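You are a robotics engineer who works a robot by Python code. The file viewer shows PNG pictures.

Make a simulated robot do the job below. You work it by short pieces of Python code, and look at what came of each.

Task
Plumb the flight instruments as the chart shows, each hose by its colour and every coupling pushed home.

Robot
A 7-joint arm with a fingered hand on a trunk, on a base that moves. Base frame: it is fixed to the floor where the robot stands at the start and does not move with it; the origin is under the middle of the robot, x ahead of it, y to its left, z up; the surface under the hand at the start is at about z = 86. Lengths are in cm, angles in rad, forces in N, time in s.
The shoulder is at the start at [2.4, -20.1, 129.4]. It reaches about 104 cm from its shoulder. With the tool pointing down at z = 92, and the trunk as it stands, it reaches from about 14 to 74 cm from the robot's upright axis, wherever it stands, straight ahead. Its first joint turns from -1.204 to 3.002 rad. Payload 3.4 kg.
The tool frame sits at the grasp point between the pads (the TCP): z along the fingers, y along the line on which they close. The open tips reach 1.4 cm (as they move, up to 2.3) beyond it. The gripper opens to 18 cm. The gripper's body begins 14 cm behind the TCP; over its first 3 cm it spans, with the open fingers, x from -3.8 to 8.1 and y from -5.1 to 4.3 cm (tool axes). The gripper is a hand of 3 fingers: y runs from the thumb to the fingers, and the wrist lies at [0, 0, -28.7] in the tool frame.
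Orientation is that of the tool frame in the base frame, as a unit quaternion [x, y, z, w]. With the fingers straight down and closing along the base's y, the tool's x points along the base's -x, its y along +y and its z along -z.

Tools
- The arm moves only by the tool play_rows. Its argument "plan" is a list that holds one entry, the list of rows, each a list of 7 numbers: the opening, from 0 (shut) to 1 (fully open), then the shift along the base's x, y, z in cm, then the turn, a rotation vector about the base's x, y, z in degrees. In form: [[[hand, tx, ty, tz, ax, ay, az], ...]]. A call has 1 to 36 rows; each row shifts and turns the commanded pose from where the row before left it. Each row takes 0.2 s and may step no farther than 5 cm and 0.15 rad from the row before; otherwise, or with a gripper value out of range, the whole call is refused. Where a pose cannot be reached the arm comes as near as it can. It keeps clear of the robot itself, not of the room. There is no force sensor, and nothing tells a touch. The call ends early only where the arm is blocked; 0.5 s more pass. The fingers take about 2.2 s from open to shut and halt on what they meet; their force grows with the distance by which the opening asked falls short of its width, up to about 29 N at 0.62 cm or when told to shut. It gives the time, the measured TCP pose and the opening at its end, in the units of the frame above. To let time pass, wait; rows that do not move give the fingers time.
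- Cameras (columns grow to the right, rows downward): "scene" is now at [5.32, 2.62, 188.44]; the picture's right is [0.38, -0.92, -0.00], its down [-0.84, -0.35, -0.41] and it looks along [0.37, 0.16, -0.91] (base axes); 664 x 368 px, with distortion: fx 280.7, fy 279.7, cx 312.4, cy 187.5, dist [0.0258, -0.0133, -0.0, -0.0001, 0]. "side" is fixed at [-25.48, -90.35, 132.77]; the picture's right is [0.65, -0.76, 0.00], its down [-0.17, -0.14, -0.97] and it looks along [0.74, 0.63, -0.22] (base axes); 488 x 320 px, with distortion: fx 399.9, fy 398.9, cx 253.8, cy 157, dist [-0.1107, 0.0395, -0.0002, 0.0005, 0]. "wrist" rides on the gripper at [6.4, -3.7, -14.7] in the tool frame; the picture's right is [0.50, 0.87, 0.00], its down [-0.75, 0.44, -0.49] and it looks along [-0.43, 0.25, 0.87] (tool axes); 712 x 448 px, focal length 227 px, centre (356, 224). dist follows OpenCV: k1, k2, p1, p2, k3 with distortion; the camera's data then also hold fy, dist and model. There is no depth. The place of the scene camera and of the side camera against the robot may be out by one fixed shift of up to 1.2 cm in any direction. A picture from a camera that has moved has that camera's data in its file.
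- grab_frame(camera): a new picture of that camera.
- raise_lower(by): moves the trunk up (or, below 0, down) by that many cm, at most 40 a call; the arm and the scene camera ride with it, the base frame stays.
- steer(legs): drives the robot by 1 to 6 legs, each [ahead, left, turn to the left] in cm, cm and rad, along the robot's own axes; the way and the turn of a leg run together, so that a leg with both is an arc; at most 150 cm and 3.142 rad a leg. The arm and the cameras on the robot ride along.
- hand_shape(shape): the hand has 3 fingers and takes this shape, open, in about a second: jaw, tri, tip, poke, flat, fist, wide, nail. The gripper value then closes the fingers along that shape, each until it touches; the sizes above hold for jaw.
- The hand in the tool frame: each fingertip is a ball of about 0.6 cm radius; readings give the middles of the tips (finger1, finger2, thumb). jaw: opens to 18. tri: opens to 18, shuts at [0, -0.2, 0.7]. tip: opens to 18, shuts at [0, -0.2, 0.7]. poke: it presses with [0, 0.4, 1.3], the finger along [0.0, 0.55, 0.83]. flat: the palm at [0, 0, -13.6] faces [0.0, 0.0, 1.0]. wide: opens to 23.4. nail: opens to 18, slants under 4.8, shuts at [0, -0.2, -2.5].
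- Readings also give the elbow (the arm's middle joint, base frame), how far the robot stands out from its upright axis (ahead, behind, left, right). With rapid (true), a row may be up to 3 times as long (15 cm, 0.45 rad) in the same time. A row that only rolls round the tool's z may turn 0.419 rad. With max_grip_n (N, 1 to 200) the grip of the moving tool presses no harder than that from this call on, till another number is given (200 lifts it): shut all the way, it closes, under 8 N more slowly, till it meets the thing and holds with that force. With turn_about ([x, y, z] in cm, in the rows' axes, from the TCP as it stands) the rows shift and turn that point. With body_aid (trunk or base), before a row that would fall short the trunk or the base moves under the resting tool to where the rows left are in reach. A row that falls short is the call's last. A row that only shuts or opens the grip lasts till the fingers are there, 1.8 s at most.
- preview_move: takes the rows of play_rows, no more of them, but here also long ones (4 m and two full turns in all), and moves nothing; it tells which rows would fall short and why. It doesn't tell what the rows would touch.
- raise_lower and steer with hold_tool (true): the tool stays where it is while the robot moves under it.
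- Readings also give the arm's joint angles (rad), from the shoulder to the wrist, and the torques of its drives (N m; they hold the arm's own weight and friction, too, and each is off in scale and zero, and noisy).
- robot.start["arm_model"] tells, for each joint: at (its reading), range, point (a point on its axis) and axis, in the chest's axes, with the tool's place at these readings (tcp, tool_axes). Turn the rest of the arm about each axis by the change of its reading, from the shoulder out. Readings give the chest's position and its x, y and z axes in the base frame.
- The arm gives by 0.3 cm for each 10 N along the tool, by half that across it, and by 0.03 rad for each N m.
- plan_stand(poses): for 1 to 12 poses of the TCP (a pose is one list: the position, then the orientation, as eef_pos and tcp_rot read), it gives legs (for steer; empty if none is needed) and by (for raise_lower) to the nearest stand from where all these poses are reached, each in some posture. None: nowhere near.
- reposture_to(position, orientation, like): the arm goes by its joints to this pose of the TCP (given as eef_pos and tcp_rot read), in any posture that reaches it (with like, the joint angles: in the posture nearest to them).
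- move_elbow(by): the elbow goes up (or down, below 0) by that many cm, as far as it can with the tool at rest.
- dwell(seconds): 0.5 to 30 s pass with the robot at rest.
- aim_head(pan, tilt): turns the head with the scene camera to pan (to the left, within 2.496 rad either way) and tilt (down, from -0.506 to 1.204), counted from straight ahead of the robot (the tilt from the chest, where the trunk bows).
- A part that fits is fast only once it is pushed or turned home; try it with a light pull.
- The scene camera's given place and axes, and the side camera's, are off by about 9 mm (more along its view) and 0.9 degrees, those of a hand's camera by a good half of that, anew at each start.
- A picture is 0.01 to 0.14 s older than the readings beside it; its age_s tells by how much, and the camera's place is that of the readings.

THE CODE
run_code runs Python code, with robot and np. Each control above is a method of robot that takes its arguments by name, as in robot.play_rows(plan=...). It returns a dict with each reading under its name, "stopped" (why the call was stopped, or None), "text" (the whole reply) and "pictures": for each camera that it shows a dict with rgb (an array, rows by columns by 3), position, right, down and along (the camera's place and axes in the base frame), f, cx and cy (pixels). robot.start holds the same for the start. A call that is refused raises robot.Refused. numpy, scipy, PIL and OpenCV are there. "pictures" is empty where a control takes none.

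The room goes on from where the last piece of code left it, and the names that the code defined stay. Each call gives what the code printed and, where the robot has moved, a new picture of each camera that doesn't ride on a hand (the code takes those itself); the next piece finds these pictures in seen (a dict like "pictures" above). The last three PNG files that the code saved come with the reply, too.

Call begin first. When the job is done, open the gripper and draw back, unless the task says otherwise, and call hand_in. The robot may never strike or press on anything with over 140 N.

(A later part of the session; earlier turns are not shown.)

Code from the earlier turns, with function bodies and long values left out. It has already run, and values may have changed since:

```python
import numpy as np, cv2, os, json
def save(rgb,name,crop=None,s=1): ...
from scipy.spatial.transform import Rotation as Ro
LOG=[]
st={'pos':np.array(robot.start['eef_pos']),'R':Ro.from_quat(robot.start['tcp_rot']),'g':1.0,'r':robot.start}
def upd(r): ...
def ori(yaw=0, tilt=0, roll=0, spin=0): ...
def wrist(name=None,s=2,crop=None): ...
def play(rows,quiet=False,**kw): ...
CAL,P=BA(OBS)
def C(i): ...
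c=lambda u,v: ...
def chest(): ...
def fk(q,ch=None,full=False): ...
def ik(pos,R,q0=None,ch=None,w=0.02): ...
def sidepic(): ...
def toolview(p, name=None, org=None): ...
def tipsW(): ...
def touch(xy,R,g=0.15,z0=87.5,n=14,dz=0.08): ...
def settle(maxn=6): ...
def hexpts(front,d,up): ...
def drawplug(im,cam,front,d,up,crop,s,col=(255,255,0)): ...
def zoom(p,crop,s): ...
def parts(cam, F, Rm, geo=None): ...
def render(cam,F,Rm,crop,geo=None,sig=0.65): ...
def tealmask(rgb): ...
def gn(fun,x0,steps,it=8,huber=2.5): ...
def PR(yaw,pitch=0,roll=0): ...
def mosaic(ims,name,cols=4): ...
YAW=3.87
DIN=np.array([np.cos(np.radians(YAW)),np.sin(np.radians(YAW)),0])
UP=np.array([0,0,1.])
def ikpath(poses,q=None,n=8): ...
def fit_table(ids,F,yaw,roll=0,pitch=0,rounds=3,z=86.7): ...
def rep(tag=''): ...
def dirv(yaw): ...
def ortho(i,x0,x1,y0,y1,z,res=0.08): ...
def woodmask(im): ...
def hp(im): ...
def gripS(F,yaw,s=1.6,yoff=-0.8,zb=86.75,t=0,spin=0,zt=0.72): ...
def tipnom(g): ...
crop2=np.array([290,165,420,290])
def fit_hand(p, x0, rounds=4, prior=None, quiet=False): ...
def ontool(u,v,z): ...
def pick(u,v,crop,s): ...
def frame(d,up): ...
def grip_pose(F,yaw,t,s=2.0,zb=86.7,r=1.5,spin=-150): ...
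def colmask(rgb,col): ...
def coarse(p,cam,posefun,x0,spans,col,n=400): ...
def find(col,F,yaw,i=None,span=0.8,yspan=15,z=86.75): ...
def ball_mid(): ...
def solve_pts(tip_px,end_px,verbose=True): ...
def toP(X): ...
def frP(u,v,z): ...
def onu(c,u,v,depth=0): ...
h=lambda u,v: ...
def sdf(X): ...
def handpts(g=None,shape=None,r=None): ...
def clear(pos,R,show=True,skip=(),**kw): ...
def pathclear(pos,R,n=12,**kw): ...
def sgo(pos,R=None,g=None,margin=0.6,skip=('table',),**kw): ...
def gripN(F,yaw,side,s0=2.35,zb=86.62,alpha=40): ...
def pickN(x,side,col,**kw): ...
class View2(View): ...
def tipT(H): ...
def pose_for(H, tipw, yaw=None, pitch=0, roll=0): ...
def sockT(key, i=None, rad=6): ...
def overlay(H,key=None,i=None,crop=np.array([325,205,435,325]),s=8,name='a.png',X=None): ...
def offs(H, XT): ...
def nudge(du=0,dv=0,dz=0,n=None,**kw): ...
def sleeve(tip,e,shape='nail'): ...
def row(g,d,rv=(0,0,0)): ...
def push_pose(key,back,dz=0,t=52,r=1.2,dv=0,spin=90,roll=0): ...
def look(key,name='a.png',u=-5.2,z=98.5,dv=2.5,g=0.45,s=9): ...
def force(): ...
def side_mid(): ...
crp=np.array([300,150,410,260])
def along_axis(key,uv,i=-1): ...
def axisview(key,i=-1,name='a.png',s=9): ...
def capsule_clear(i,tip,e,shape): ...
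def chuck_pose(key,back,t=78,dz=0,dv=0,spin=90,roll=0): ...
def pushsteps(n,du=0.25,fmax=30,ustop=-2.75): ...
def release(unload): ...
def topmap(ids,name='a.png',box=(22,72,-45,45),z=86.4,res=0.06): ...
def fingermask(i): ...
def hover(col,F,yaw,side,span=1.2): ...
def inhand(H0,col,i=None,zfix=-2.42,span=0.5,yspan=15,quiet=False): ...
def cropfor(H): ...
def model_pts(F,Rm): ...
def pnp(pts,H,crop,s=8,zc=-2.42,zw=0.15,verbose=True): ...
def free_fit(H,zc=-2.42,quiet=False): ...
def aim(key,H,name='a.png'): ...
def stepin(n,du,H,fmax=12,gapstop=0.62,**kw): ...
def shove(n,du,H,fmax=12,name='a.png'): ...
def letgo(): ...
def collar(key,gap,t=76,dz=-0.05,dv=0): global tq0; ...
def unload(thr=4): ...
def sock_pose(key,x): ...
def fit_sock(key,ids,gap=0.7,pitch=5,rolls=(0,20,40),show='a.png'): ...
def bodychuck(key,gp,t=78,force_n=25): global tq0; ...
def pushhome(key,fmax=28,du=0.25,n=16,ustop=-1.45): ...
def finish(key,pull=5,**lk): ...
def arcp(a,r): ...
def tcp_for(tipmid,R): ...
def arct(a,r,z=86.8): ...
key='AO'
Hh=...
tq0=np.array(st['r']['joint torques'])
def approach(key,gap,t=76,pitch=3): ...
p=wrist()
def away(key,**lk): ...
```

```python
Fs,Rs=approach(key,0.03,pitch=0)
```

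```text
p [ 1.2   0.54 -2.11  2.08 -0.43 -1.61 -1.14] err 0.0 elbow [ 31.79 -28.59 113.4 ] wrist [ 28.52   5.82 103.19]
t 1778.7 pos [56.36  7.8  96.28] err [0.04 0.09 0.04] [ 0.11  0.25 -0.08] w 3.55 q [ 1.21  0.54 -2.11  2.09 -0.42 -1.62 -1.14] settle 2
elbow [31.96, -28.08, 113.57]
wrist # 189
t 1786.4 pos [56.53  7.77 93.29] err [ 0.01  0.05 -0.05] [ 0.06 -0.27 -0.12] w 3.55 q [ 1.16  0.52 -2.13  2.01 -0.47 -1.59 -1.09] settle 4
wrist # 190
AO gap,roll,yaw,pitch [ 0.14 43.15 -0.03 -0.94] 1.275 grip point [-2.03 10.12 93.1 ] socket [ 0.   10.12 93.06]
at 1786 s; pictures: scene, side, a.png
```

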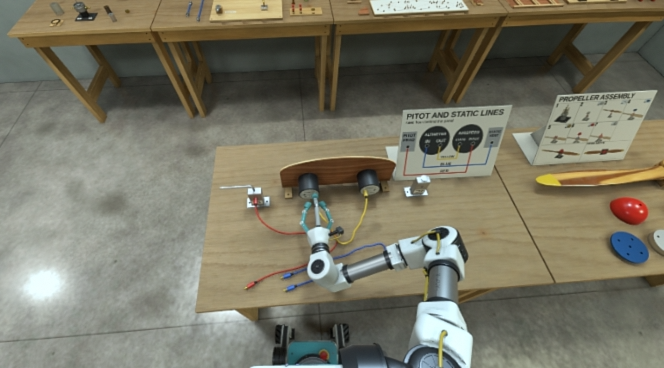

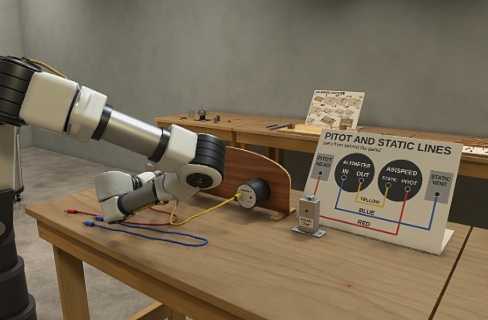

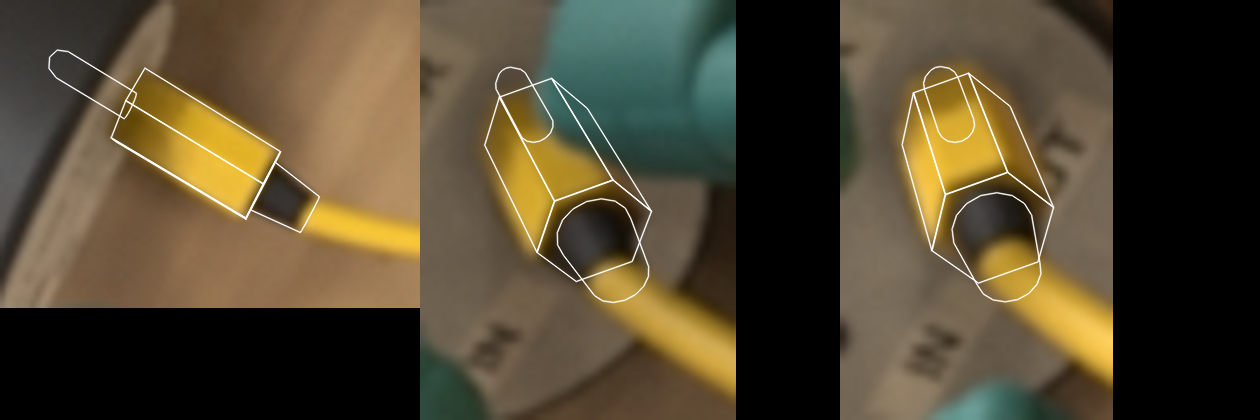

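```python
def chuck2(key,gp,Rs,t=78,force_n=25):
    global tq0
    r=Ro.from_matrix(Rs).as_euler('ZYX',degrees=True)[2];dl=-((r+30)%60-30)
    R=ori(YAW,t,0,90+dl);pp=frP(*gp)-R.apply([0,0,.72]);print('extra spin',round(dl,1));clear(pp,R,g=0.2)
    sgo(pp,R,g=0.2,step=0.6,astep=0.05,fix=1,margin=0.3);wrist();ia=len(LOG)-1
    tq0=np.array(st['r']['joint torques'])
    play([row(0.0,[0,0,0])]*2,quiet=True,max_grip_n=force_n);robot.dwell(seconds=1);settle();rep('closed');print(toP(tipsW()),'mid',toP(tipsW().mean(0)),force());wrist()
    save(np.hstack([zoom(LOG[i],np.array([270,130,450,310]),4.5) for i in range(ia,len(LOG))]),'b.png')
def push2(key,fmax=27,du=0.25,n=14,ustop=-1.5):
    ims=[];T0=np.array(st['r']['fingertips']);F=force()
    for k in range(n):
        e=[np.clip(-0.02*(f-np.sign(f)*1.5),-0.08,0.08) if abs(f)>1.5 else 0 for f in F[1:]]
        nudge(du,e[0],e[1]);p=wrist();F=force();m=toP(tipsW().mean(0));T=np.array(st['r']['fingertips'])
        print(k,'mid',m,'F',F,'w',st['r']['grip_width'],'tipmove',np.linalg.norm(T-T0,axis=1));ims.append(zoom(p,crp,3.0))
        if np.linalg.norm(F)>fmax or m[0]>ustop or np.hypot(F[1],F[2])>9 or np.linalg.norm(T-T0,axis=1).max()>0.6: break
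    mosaic(ims,'a.png',5)
chuck2(key,[-2.15,10.12,93.06],Rs)
```

```text
extra spin 16.8
clear [(1.05, 'alt', 'th0'), (3.2, 'table', 'f22'), (8.15, 'panel', 'th0'), (9.17, 'feet', 'f20')]
t 1792.1 pos [57.96  7.89 92.99] err [ 0.07  0.07 -0.22] [-0.06  0.35 -0.05] w 3.55 q [ 1.2   0.5  -2.16  1.97 -0.46 -1.58 -1.35] settle 2
wrist # 191
closed w 1.0 tips [ 0.9   0.61  0.72 -0.83  0.39  0.71  0.   -0.84  0.55] z [92.67 92.39 93.81] pos [58.04  7.95 93.14] tq [15.32 -0.96  6.87  4.41 -0.35 -0.18 -0.05]
[[-2.06  9.2  92.67]
 [-2.13 10.92 92.39]
 [-1.99 10.49 93.81]] mid [-2.06 10.2  92.96] [ 0.02  0.07 -2.03]
wrist # 192
at 1796 s; pictures: scene, side, b.png
```

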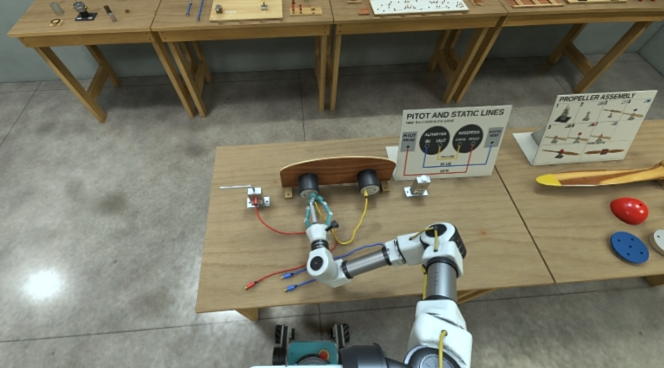

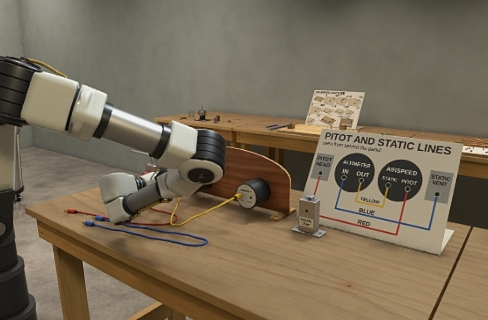

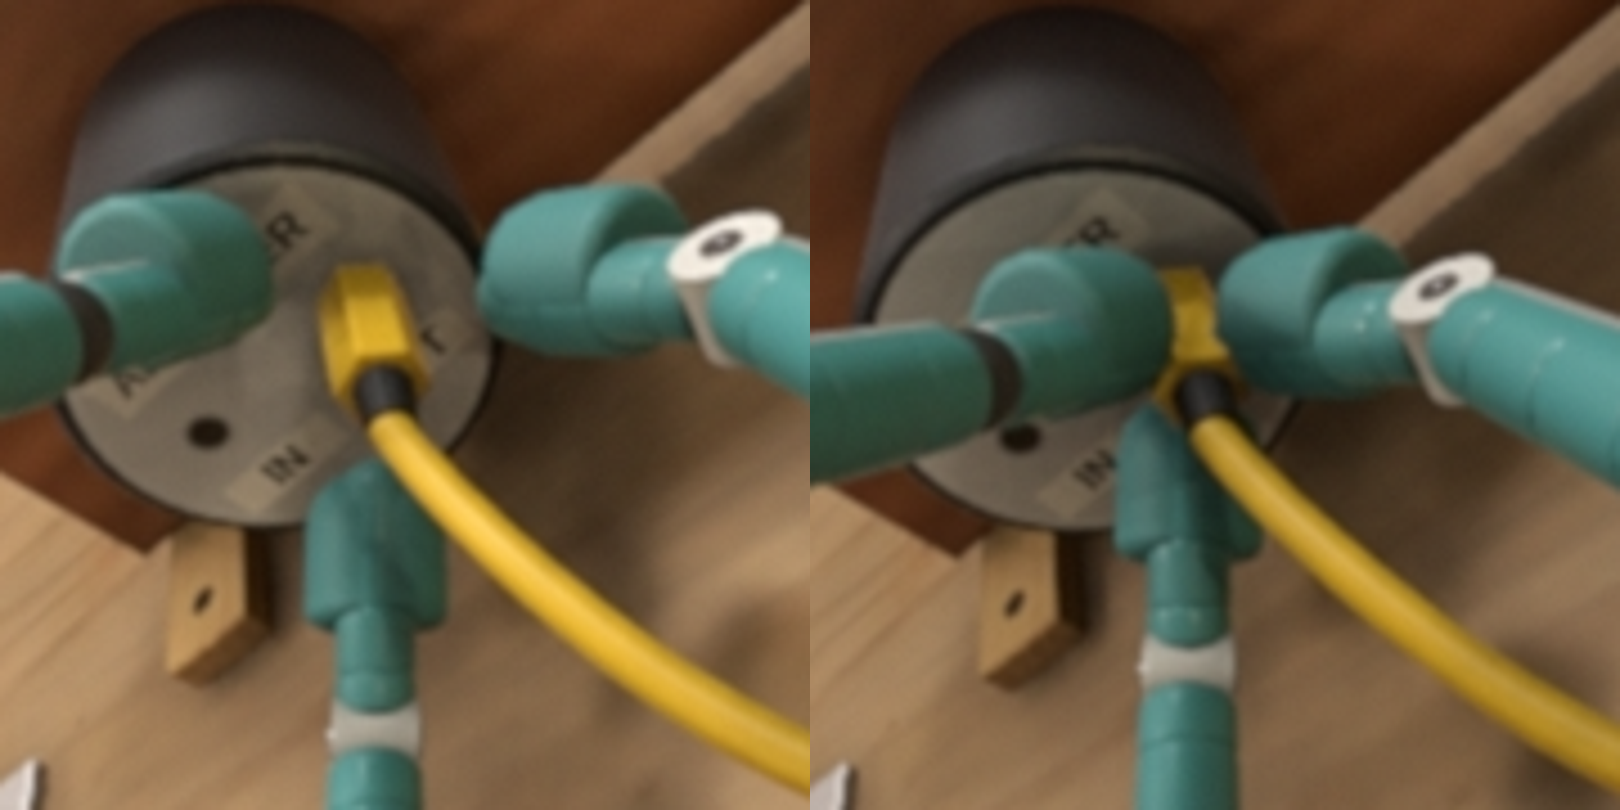

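```python
push2(key)
```

```text
wrist # 193
0 mid [-2.02 10.21 92.98] F [ 4.91 -0.05 -0.87] w 0.99 tipmove [0.   0.   0.06]
wrist # 194
1 mid [-1.83 10.16 92.94] F [ 6.84  0.21 -0.6 ] w 1.02 tipmove [0.12 0.2  0.12]
wrist # 195
2 mid [-1.77 10.18 92.94] F [12.13  0.71 -1.21] w 1.03 tipmove [0.12 0.2  0.12]
wrist # 196
3 mid [-1.83 10.12 92.96] F [17.28  1.37 -0.92] w 1.08 tipmove [0.12 0.2  0.12]
wrist # 197
4 mid [-1.82 10.33 92.99] F [20.07  1.6  -3.33] w 1.15 tipmove [0.11 0.21 0.04]
wrist # 198
5 mid [-1.8  10.34 92.97] F [25.1   1.97 -2.65] w 1.18 tipmove [0.11 0.21 0.14]
wrist # 199
6 mid [-1.72 10.2  92.93] F [28.37  1.97 -2.24] w 1.2 tipmove [0.11 0.3  0.14]
at 1815 s; pictures: scene, side, a.png
```

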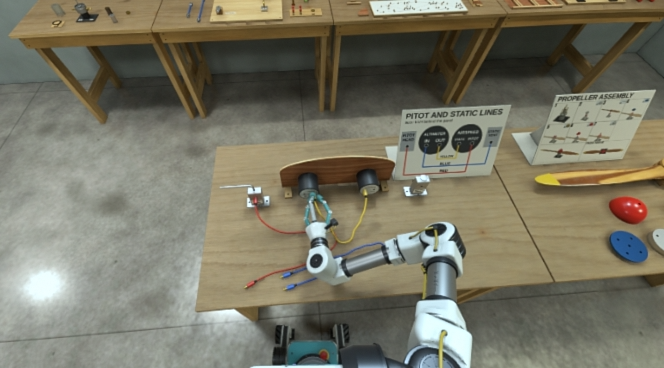

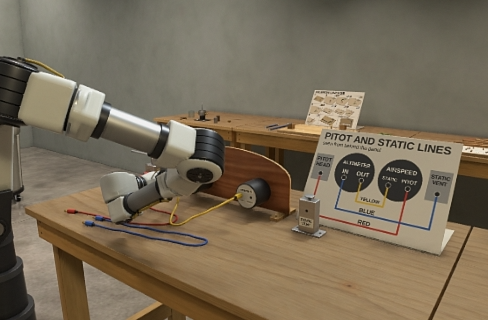

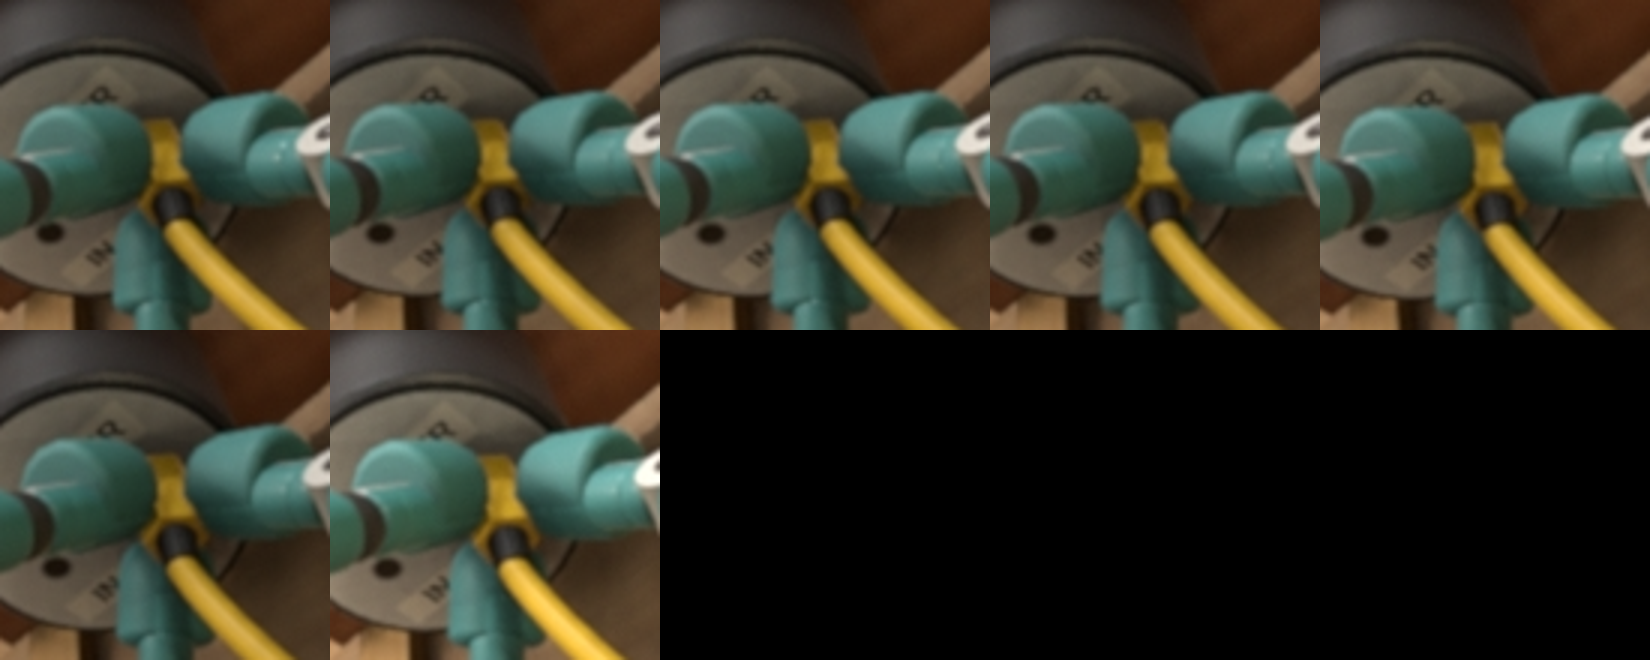

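```python
finish(key,pull=7)
```

```text
unloaded [ 2.47 -2.32 -0.09] [-1.93 10.15 93.06]
pull [-7.33 -0.95 -0.08] [-2.05 10.05 92.98]
t 1858.4 pos [ 54.69   9.59 101.09] err [ 0.07 -0.01  0.09] [-0.01  0.16  0.02] w 5.49 q [ 1.47  0.38 -1.37  1.76  1.49 -1.75 -1.85] settle 3
wrist # 200
camera at [ -2.65   6.04 114.64]
at 1858 s; pictures: scene, side, a.png
```

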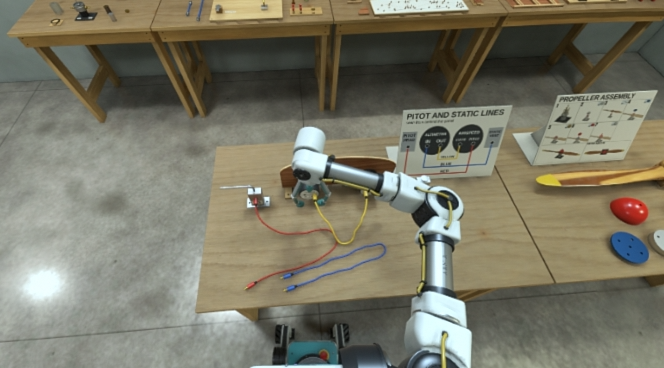

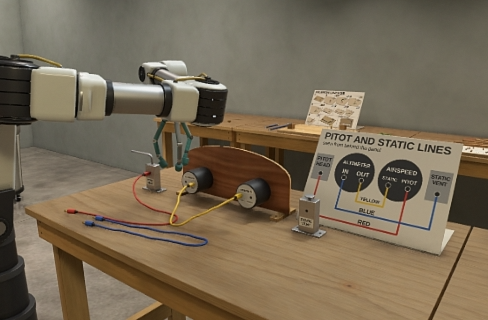

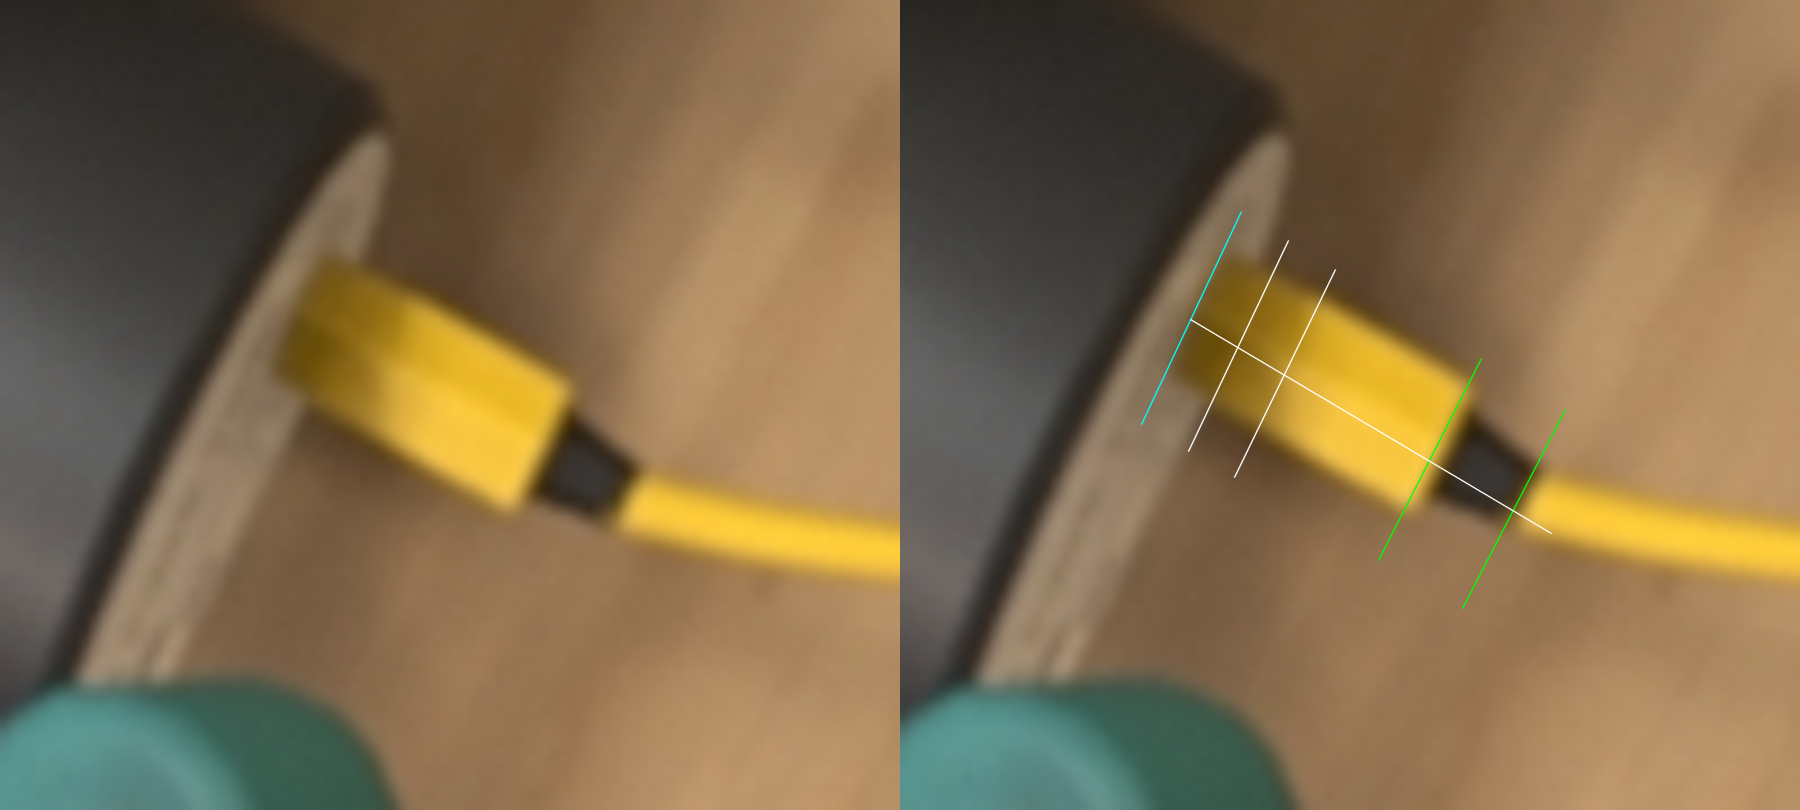

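```python
sgo([46,12,103],ori(YAW,0,0,60),g=0.2,astep=0.12,quiet=True)
sgo([36,20,101],ori(117,0,0,-70),g=0.2,astep=0.12);wrist('w.png');print(st['r']['elbow'])
topmap([len(LOG)-1],box=(22,62,-12,42),res=0.045)
```

```text
t 1868.2 pos [ 35.9   20.07 100.99] err [-0.1   0.07 -0.01] [-0.06 -0.15  0.18] w 3.7 q [ 1.52  0.22 -1.45  2.16  1.57 -1.71 -0.46] settle 4
wrist # 201
[39.04, -16.44, 125.09]
at 1868 s; pictures: scene, side, w.png, a.png
```

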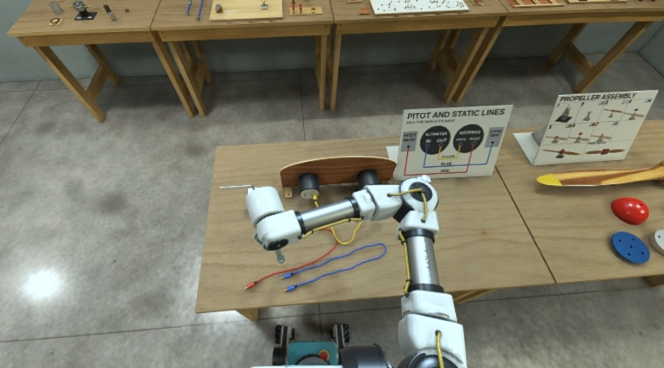

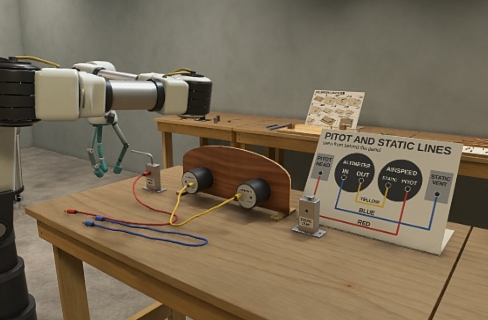

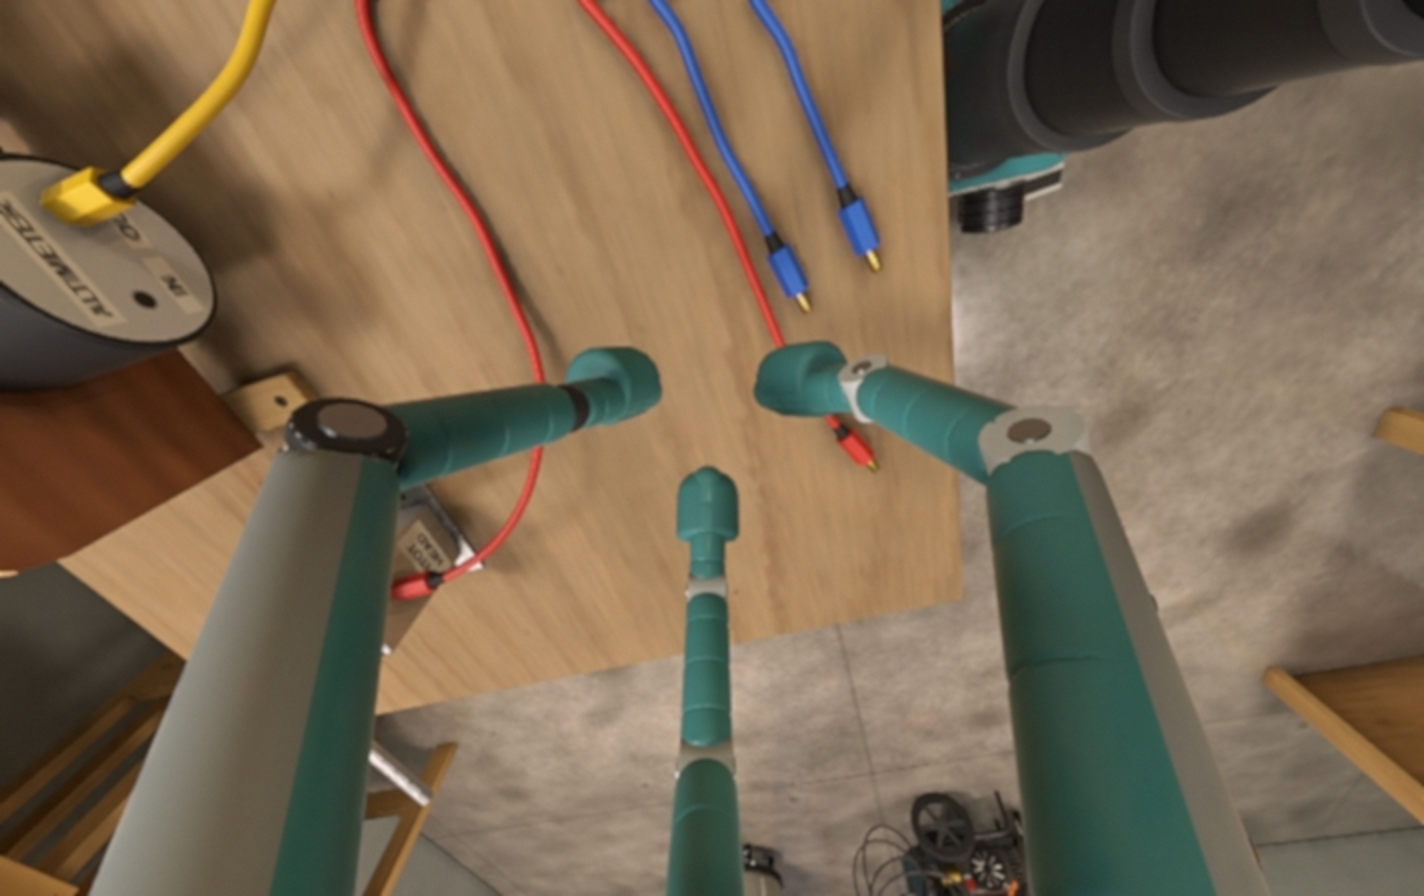

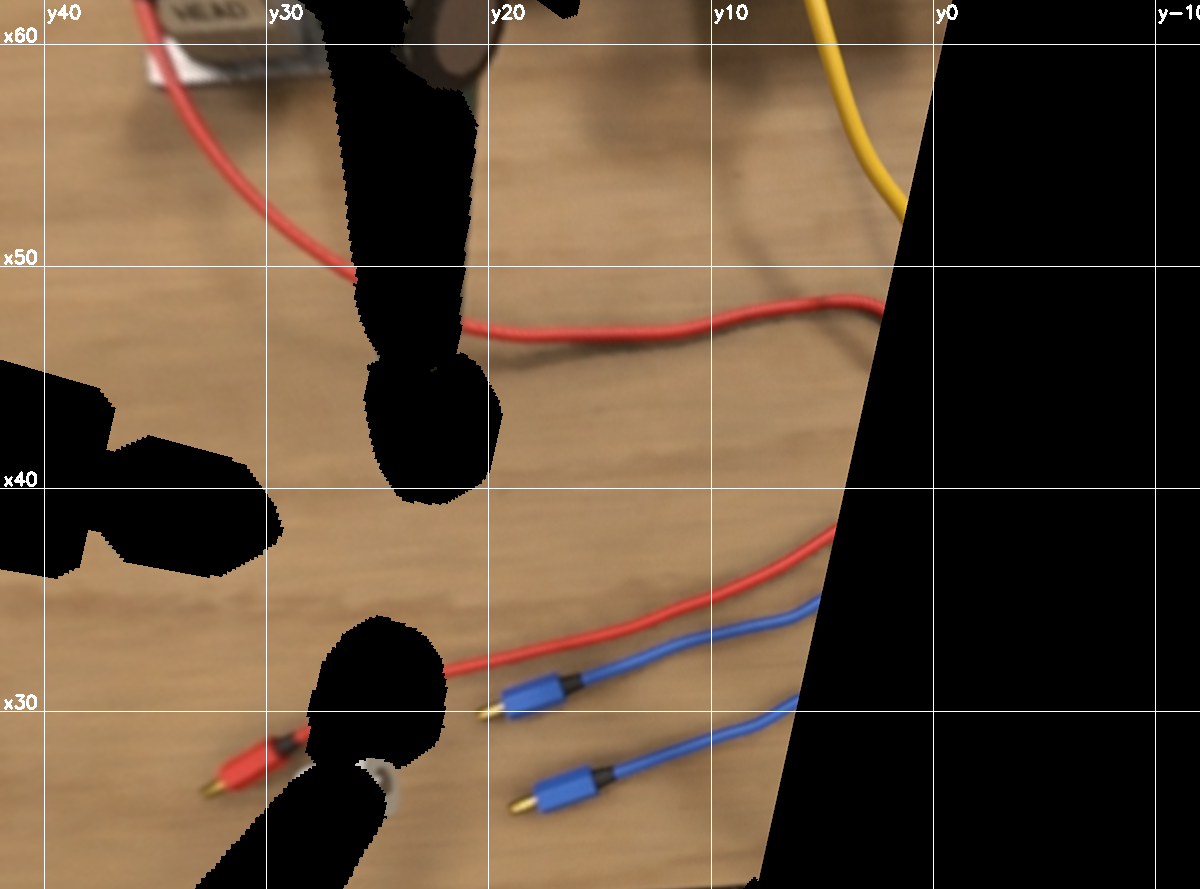

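```python
_sdf0=sdf;SEATED=['PH','AS','AO']
def sdf(X):
    out=_sdf0(X);X=np.atleast_2d(X)
    for k in SEATED:
        if k==globals().get('key'): continue
        t=np.clip((P[k]-X)@DIN,0,7);d=np.linalg.norm(X-(P[k]-t[:,None]*DIN),axis=1)
        out['plug'+k]=d-np.where(t<3.2,0.75,0.45)
    return out
key='AP'
x,im=find('r',[27.0,31.8],120);print(x)
upd(robot.hand_shape(shape='nail'));play([row(0.18,[0,0,0])]*2,max_grip_n=20,quiet=True);settle()
gp,gR=gripN(x[:3],x[3],-1,s0=2.3);ikpath([('pick',gp,gR)])
for roll in (22,28,35,42):
    pp,RR=pose_for(Hh,P[key]+0.9*DIN,roll=roll);print(roll,end=' ');clear(pp,RR,g=0.03)
x=hover('r',x[:2],x[3],-1);print(x,st['r']['elbow'])
```

```text
[ 27.06  31.37  86.75 120.26   0.11  -0.61] rms 6.849882579563708
[ 27.06  31.37  86.75 120.26   0.11  -0.61]
pick [ 1.28 -0.04 -1.77  1.99  1.21 -1.54 -0.38] err 0.0 elbow [ 36.89  -6.27 115.2 ] wrist [ 28.44  29.5  112.87]
22 clear [(0.35, 'air', 'f20'), (1.78, 'plugAS', 'f10'), (3.07, 'panel', 'f22'), (6.03, 'table', 'th0')]
28 clear [(0.37, 'air', 'f20'), (1.93, 'plugAS', 'f10'), (3.07, 'panel', 'f22'), (5.97, 'table', 'f20')]
35 clear [(0.39, 'air', 'f20'), (2.04, 'plugAS', 'f10'), (3.07, 'panel', 'f22'), (5.87, 'table', 'f20')]
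42 clear [(0.4, 'air', 'f20'), (2.1, 'plugAS', 'f10'), (3.07, 'panel', 'f22'), (5.49, 'knob', 'palm')]
t 1880.9 pos [28.62 29.54 86.47] err [0.16 0.08 0.13] [-0.05  0.1  -0.1 ] w 3.25 q [ 1.31 -0.04 -1.73  2.02  1.25 -1.57 -0.36] settle 5
wrist # 202
[ 27.23  31.52  86.73 120.3   -0.73   0.35] rms 14.205644016611496
[ 27.23  31.52  86.73 120.3   -0.73   0.35] [37.23, -5.87, 116.31]
at 1881 s; pictures: scene, side, b.png
```

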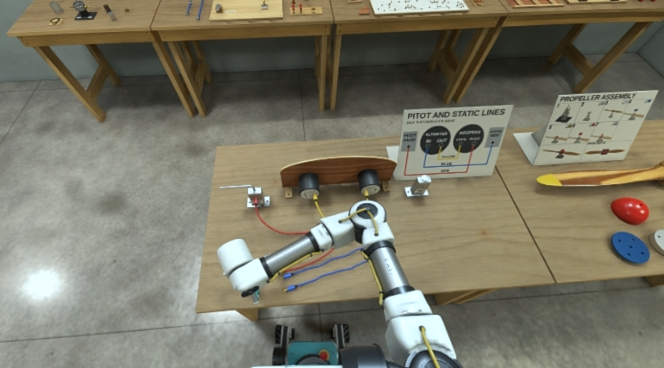

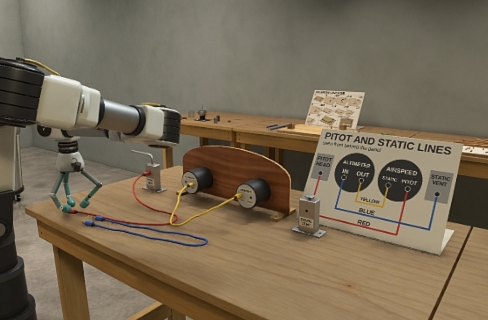

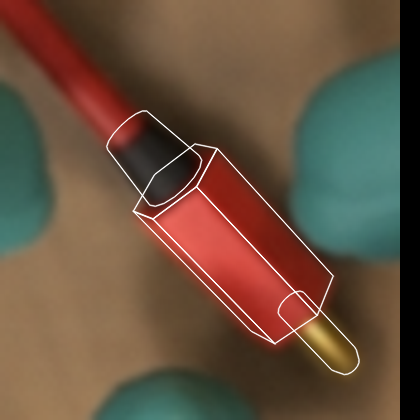

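```python
x[:2]-=[0.08,0.04]
H0=pickN(x,-1,'r',s0=2.3);Hh,im=inhand(H0,'r');save(im,'b.png')
```

```text
down w 3.26 tips [ 1.99  1.19 -2.5  -1.88  1.21 -2.46  0.02 -2.31 -2.53] z [86.67 86.64 86.72] pos [28.62 29.71 84.18] tq [15.81 -3.06  8.86  2.49 -0.64 -0.02  0.  ]
wrist # 203
shut w 1.52 tips [ 1.35  0.79 -2.46 -1.21  0.59 -2.54 -0.01 -1.25 -2.6 ] z [86.61 86.7  86.77] pos [28.61 29.76 84.16] tq [15.82 -4.1   9.23  2.71 -0.46  0.11  0.01]
wrist # 204
lift w 1.55 tips [ 1.35  0.79 -2.46 -1.21  0.59 -2.54  0.   -1.22 -2.61] z [89.39 89.48 89.56] pos [28.47 29.69 86.94] tq [17.27 -4.14 10.61  2.81 -0.77 -0.11 -0.04]
wrist # 205
F [-0.82  2.37 -2.42] d [-0.42  0.91  0.  ] roll 0.9 tip [-1.44  3.74 -2.42] tips in plug frame [-2.35  1.3   0.02 -1.45 -1.1   0.14 -3.6  -0.76  0.2 ]
at 1901 s; pictures: scene, side, a.png, b.png
```

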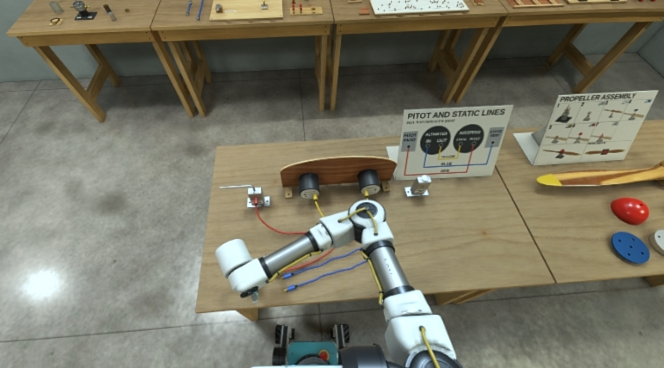

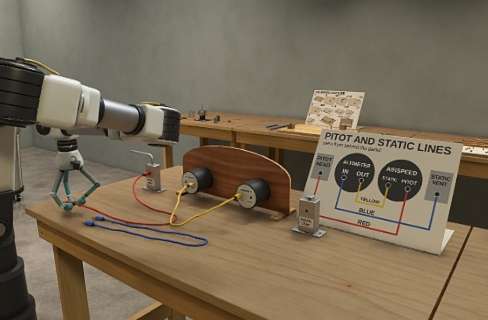

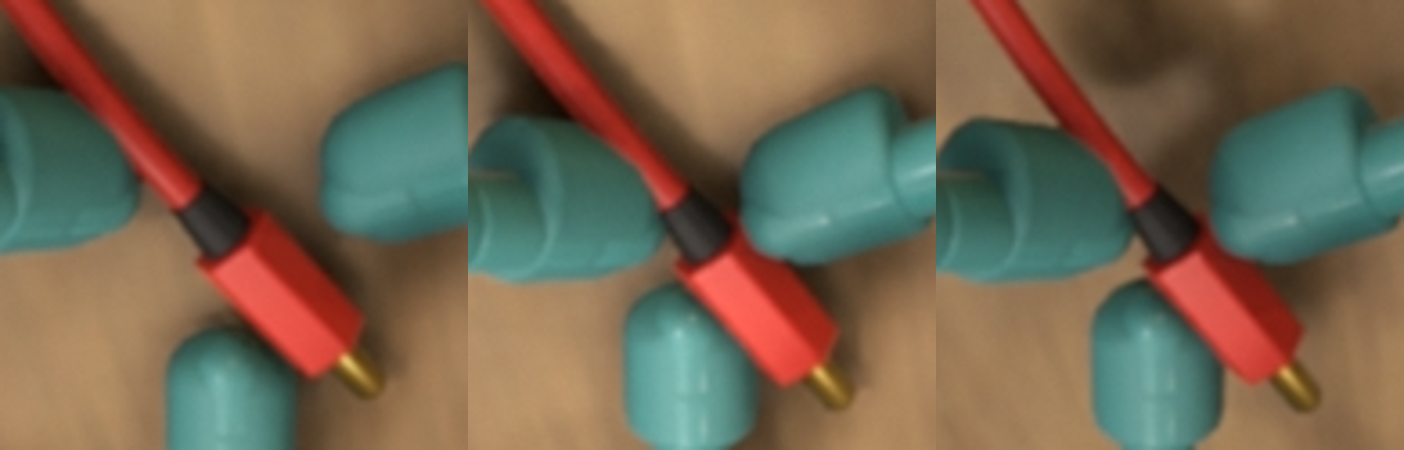

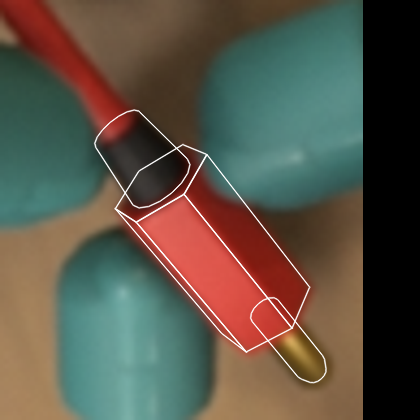

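```python
def carry(tip,yaw,roll=0,pitch=0,step=1.2,astep=0.05):
    global Hh
    pp,RR=pose_for(Hh,np.array(tip,float),yaw=yaw,roll=roll,pitch=pitch);sgo(pp,RR,step=step,astep=astep,quiet=True);wrist()
    print('w',st['r']['grip_width'],np.array(st['r']['fingertips']).ravel(),'elbow',st['r']['elbow'],'q',np.array(st['r']['joint angles']))
ia=len(LOG)
carry([30,38,94],110);carry([38,32,100],75)
save(np.hstack([zoom(LOG[i],crop2,3.6) for i in range(ia,len(LOG))]),'a.png');save(LOG[-1]['rgb'],'w.png',s=2)
```

```text
wrist # 206
w 1.54 [ 1.35  0.79 -2.46 -1.18  0.53 -2.48  0.   -1.22 -2.61] elbow [37.37, -2.04, 118.99] q [ 1.37 -0.15 -1.61  1.85  1.35 -1.62 -0.36]
wrist # 207
w 1.54 [ 1.35  0.79 -2.46 -1.16  0.47 -2.56  0.   -1.22 -2.61] elbow [38.73, -7.99, 121.11] q [ 1.41  0.02 -1.46  1.93  1.44 -1.73  0.15]
at 1912 s; pictures: scene, side, a.png, w.png
```

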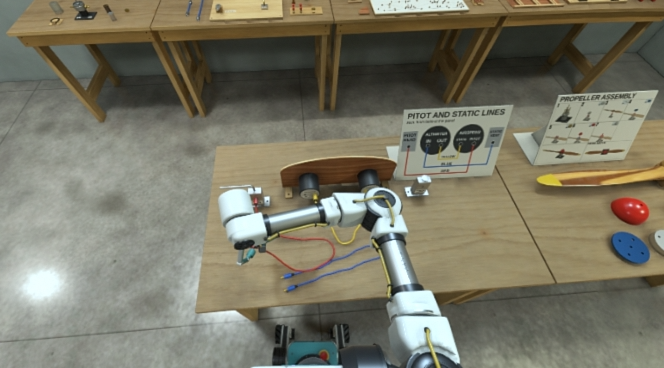

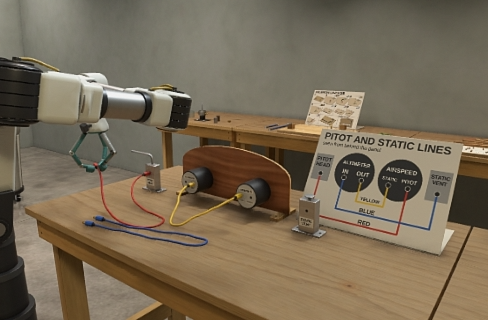

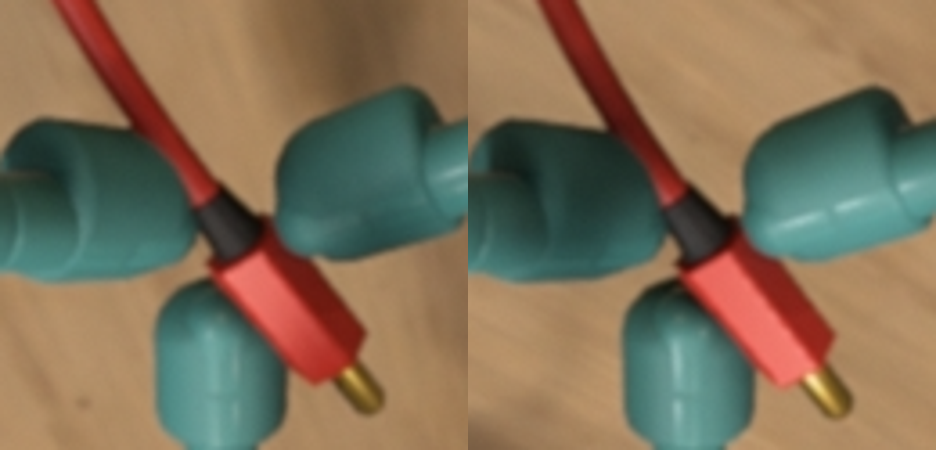

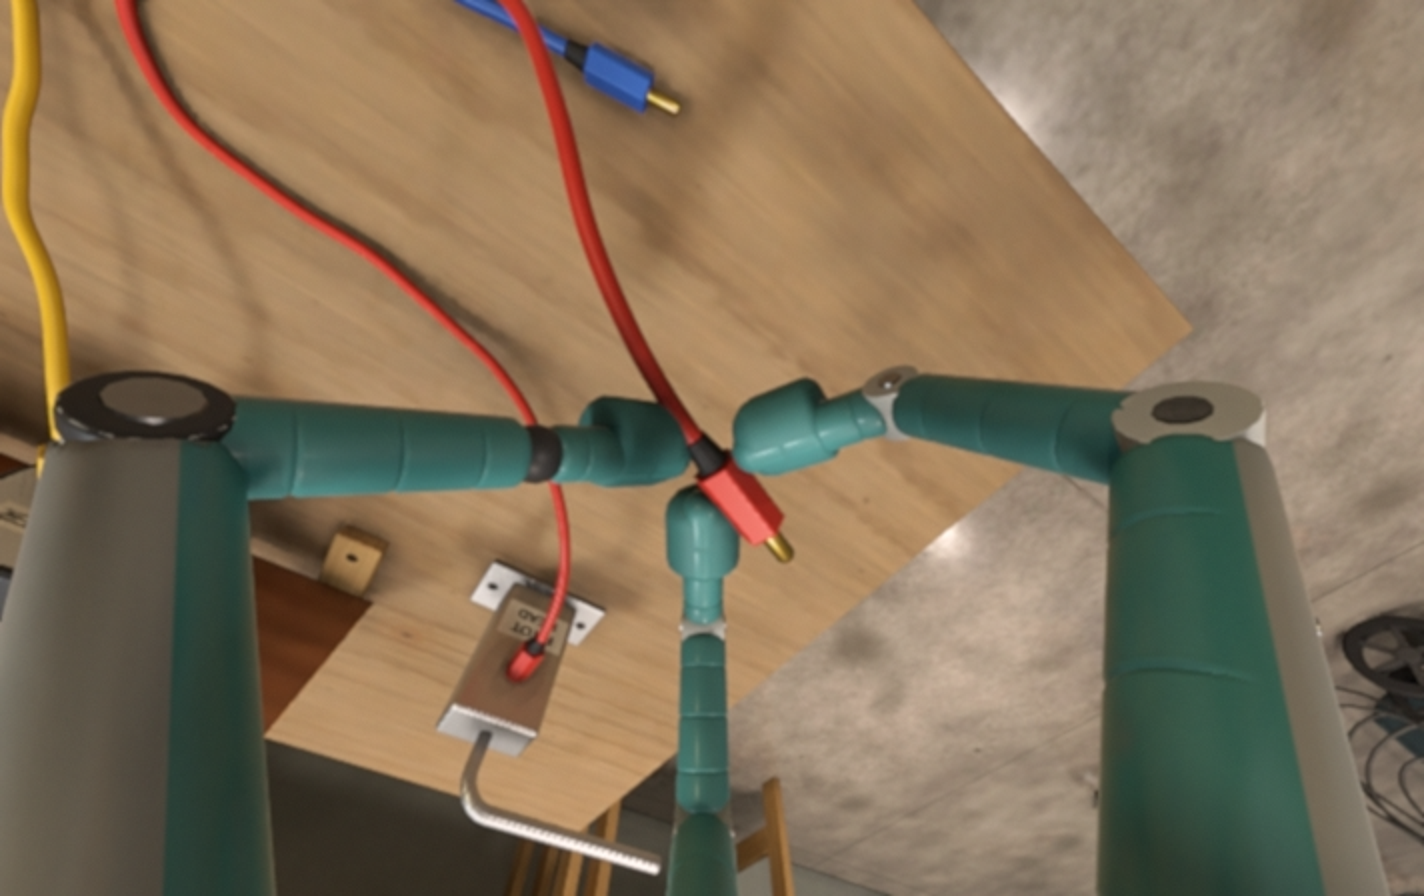

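```python
ia=len(LOG)
carry([42,17,105],40);carry([42,2,107],15)
save(np.hstack([zoom(LOG[i],crop2,3.6) for i in range(ia,len(LOG))]),'a.png');save(LOG[-1]['rgb'],'w.png',s=2)
save(robot.grab_frame(camera='side')['pictures']['side']['rgb'],'s.png',crop=(40,110,300,280),s=4)
```

```text
wrist # 208
w 1.34 [ 1.29  0.7  -2.45 -1.07  0.49 -2.5  -0.06 -1.16 -2.51] elbow [37.34, -21.52, 125.56] q [ 1.5   0.37 -1.39  2.19  1.59 -1.75  0.68]
wrist # 209
w 1.28 [ 1.29  0.7  -2.45 -1.07  0.49 -2.5  -0.03 -1.11 -2.45] elbow [31.02, -34.43, 126.89] q [ 1.5   0.74 -1.31  2.4   1.67 -1.76  0.96]
at 1923 s; pictures: scene, side, a.png, w.png, s.png
```

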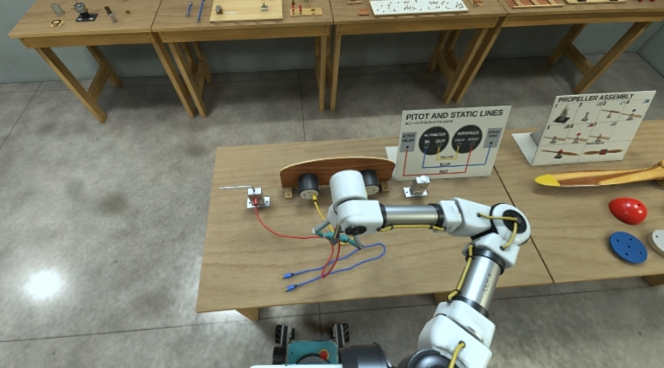

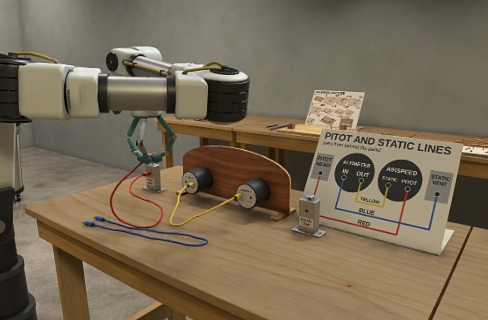

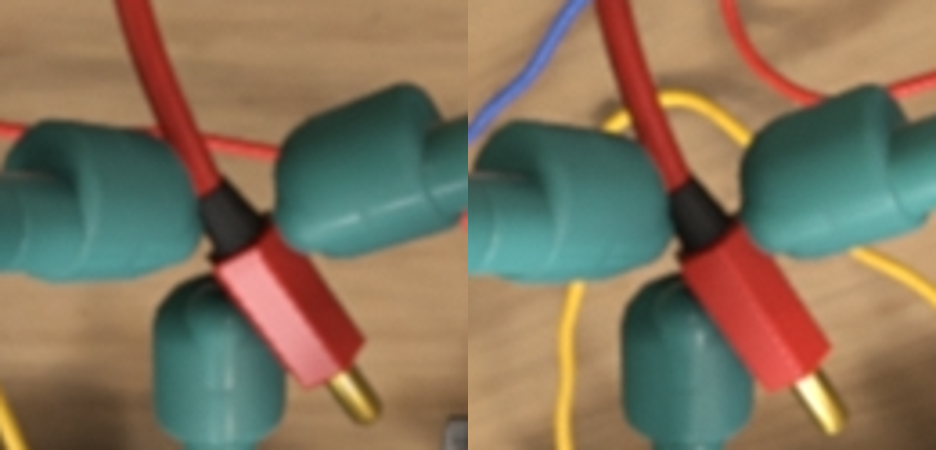

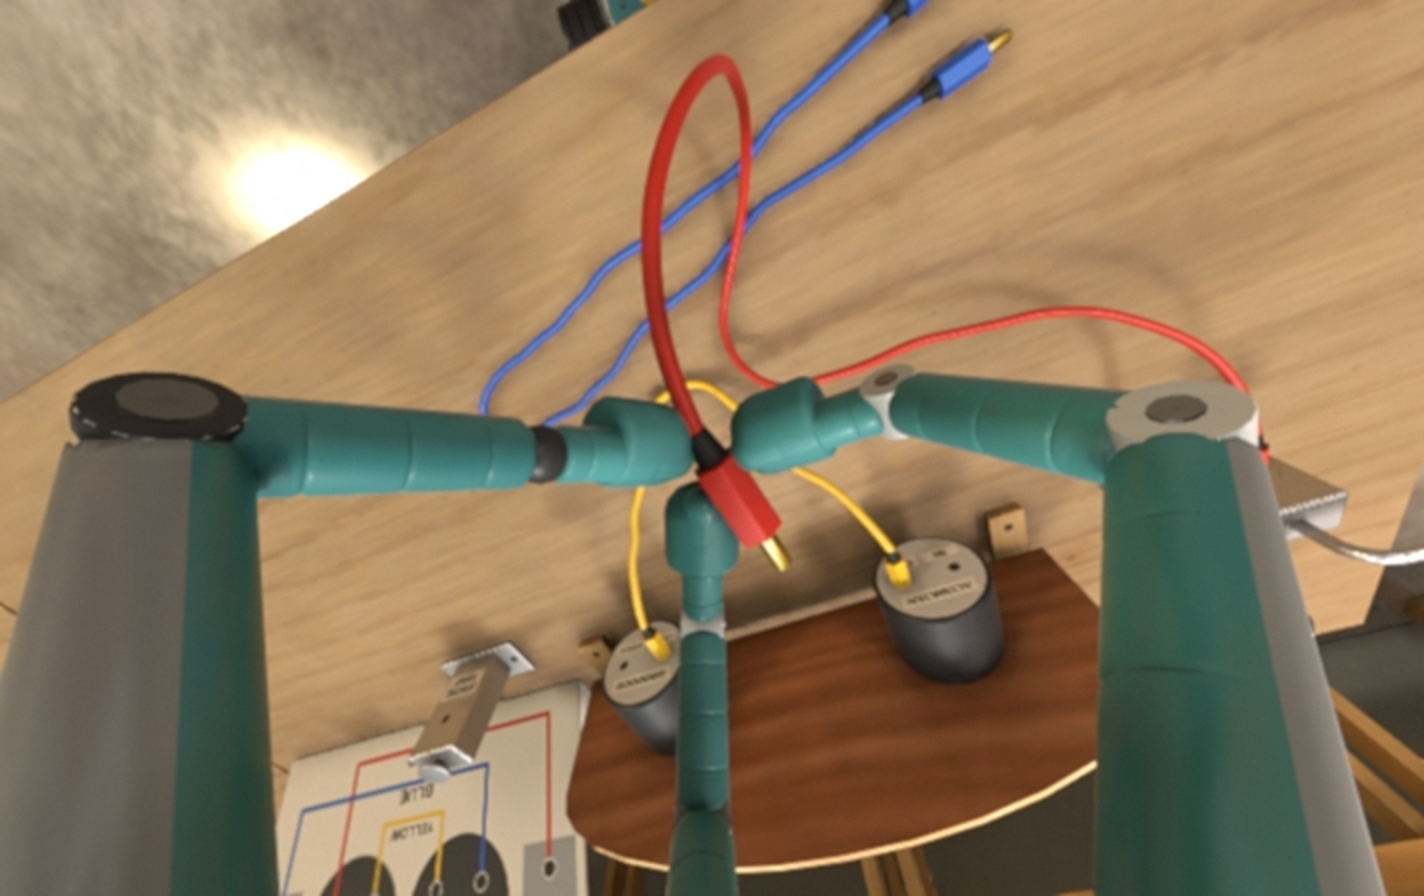

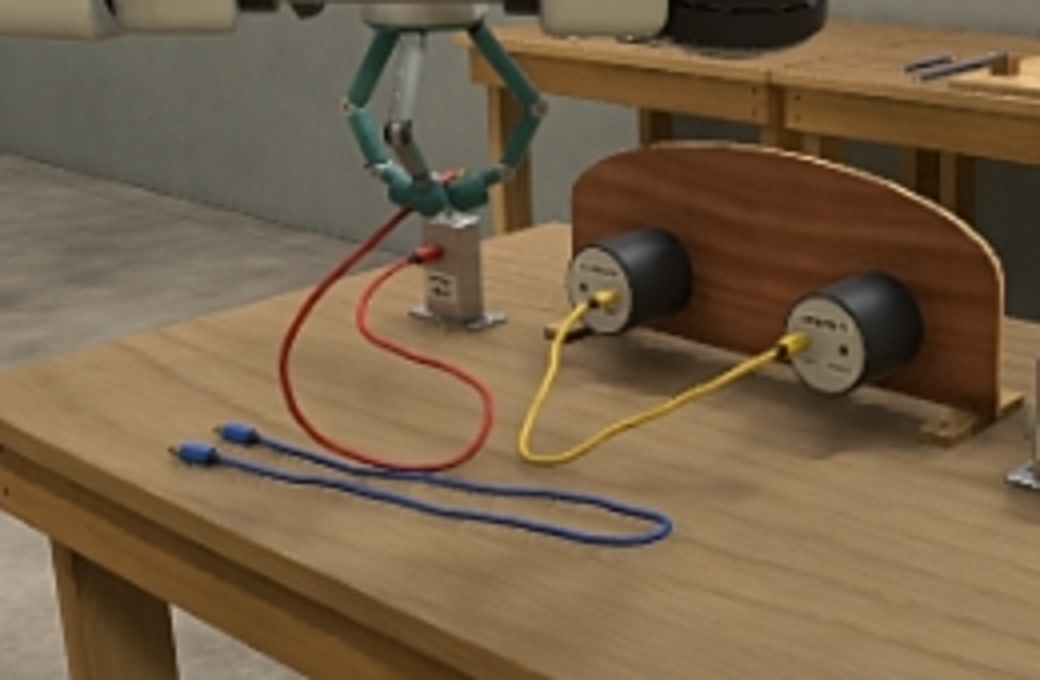

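```python
ia=len(LOG)
carry([46,-10,103],8,pitch=-5);carry([50,-18,97],4,pitch=-5)
save(np.hstack([zoom(LOG[i],crop2,3.6) for i in range(ia,len(LOG))]),'a.png');save(LOG[-1]['rgb'],'w.png',s=2)
def sidepic(crop=(40,110,340,280),s=4): save(robot.grab_frame(camera='side')['pictures']['side']['rgb'],'s.png',crop=crop,s=s)
sidepic()
```

```text
wrist # 210
w 1.07 [ 1.21  0.73 -2.51 -0.96  0.27 -2.48  0.   -0.85 -2.59] elbow [24.48, -40.85, 125.22] q [ 1.42  0.97 -1.32  2.28  1.64 -1.75  0.74]
wrist # 211
w 1.07 [ 1.21  0.73 -2.51 -0.96  0.27 -2.48  0.   -0.85 -2.59] elbow [21.1, -43.03, 123.54] q [ 1.33  1.06 -1.38  2.1   1.52 -1.66  0.52]
at 1938 s; pictures: scene, side, a.png, w.png, s.png
```

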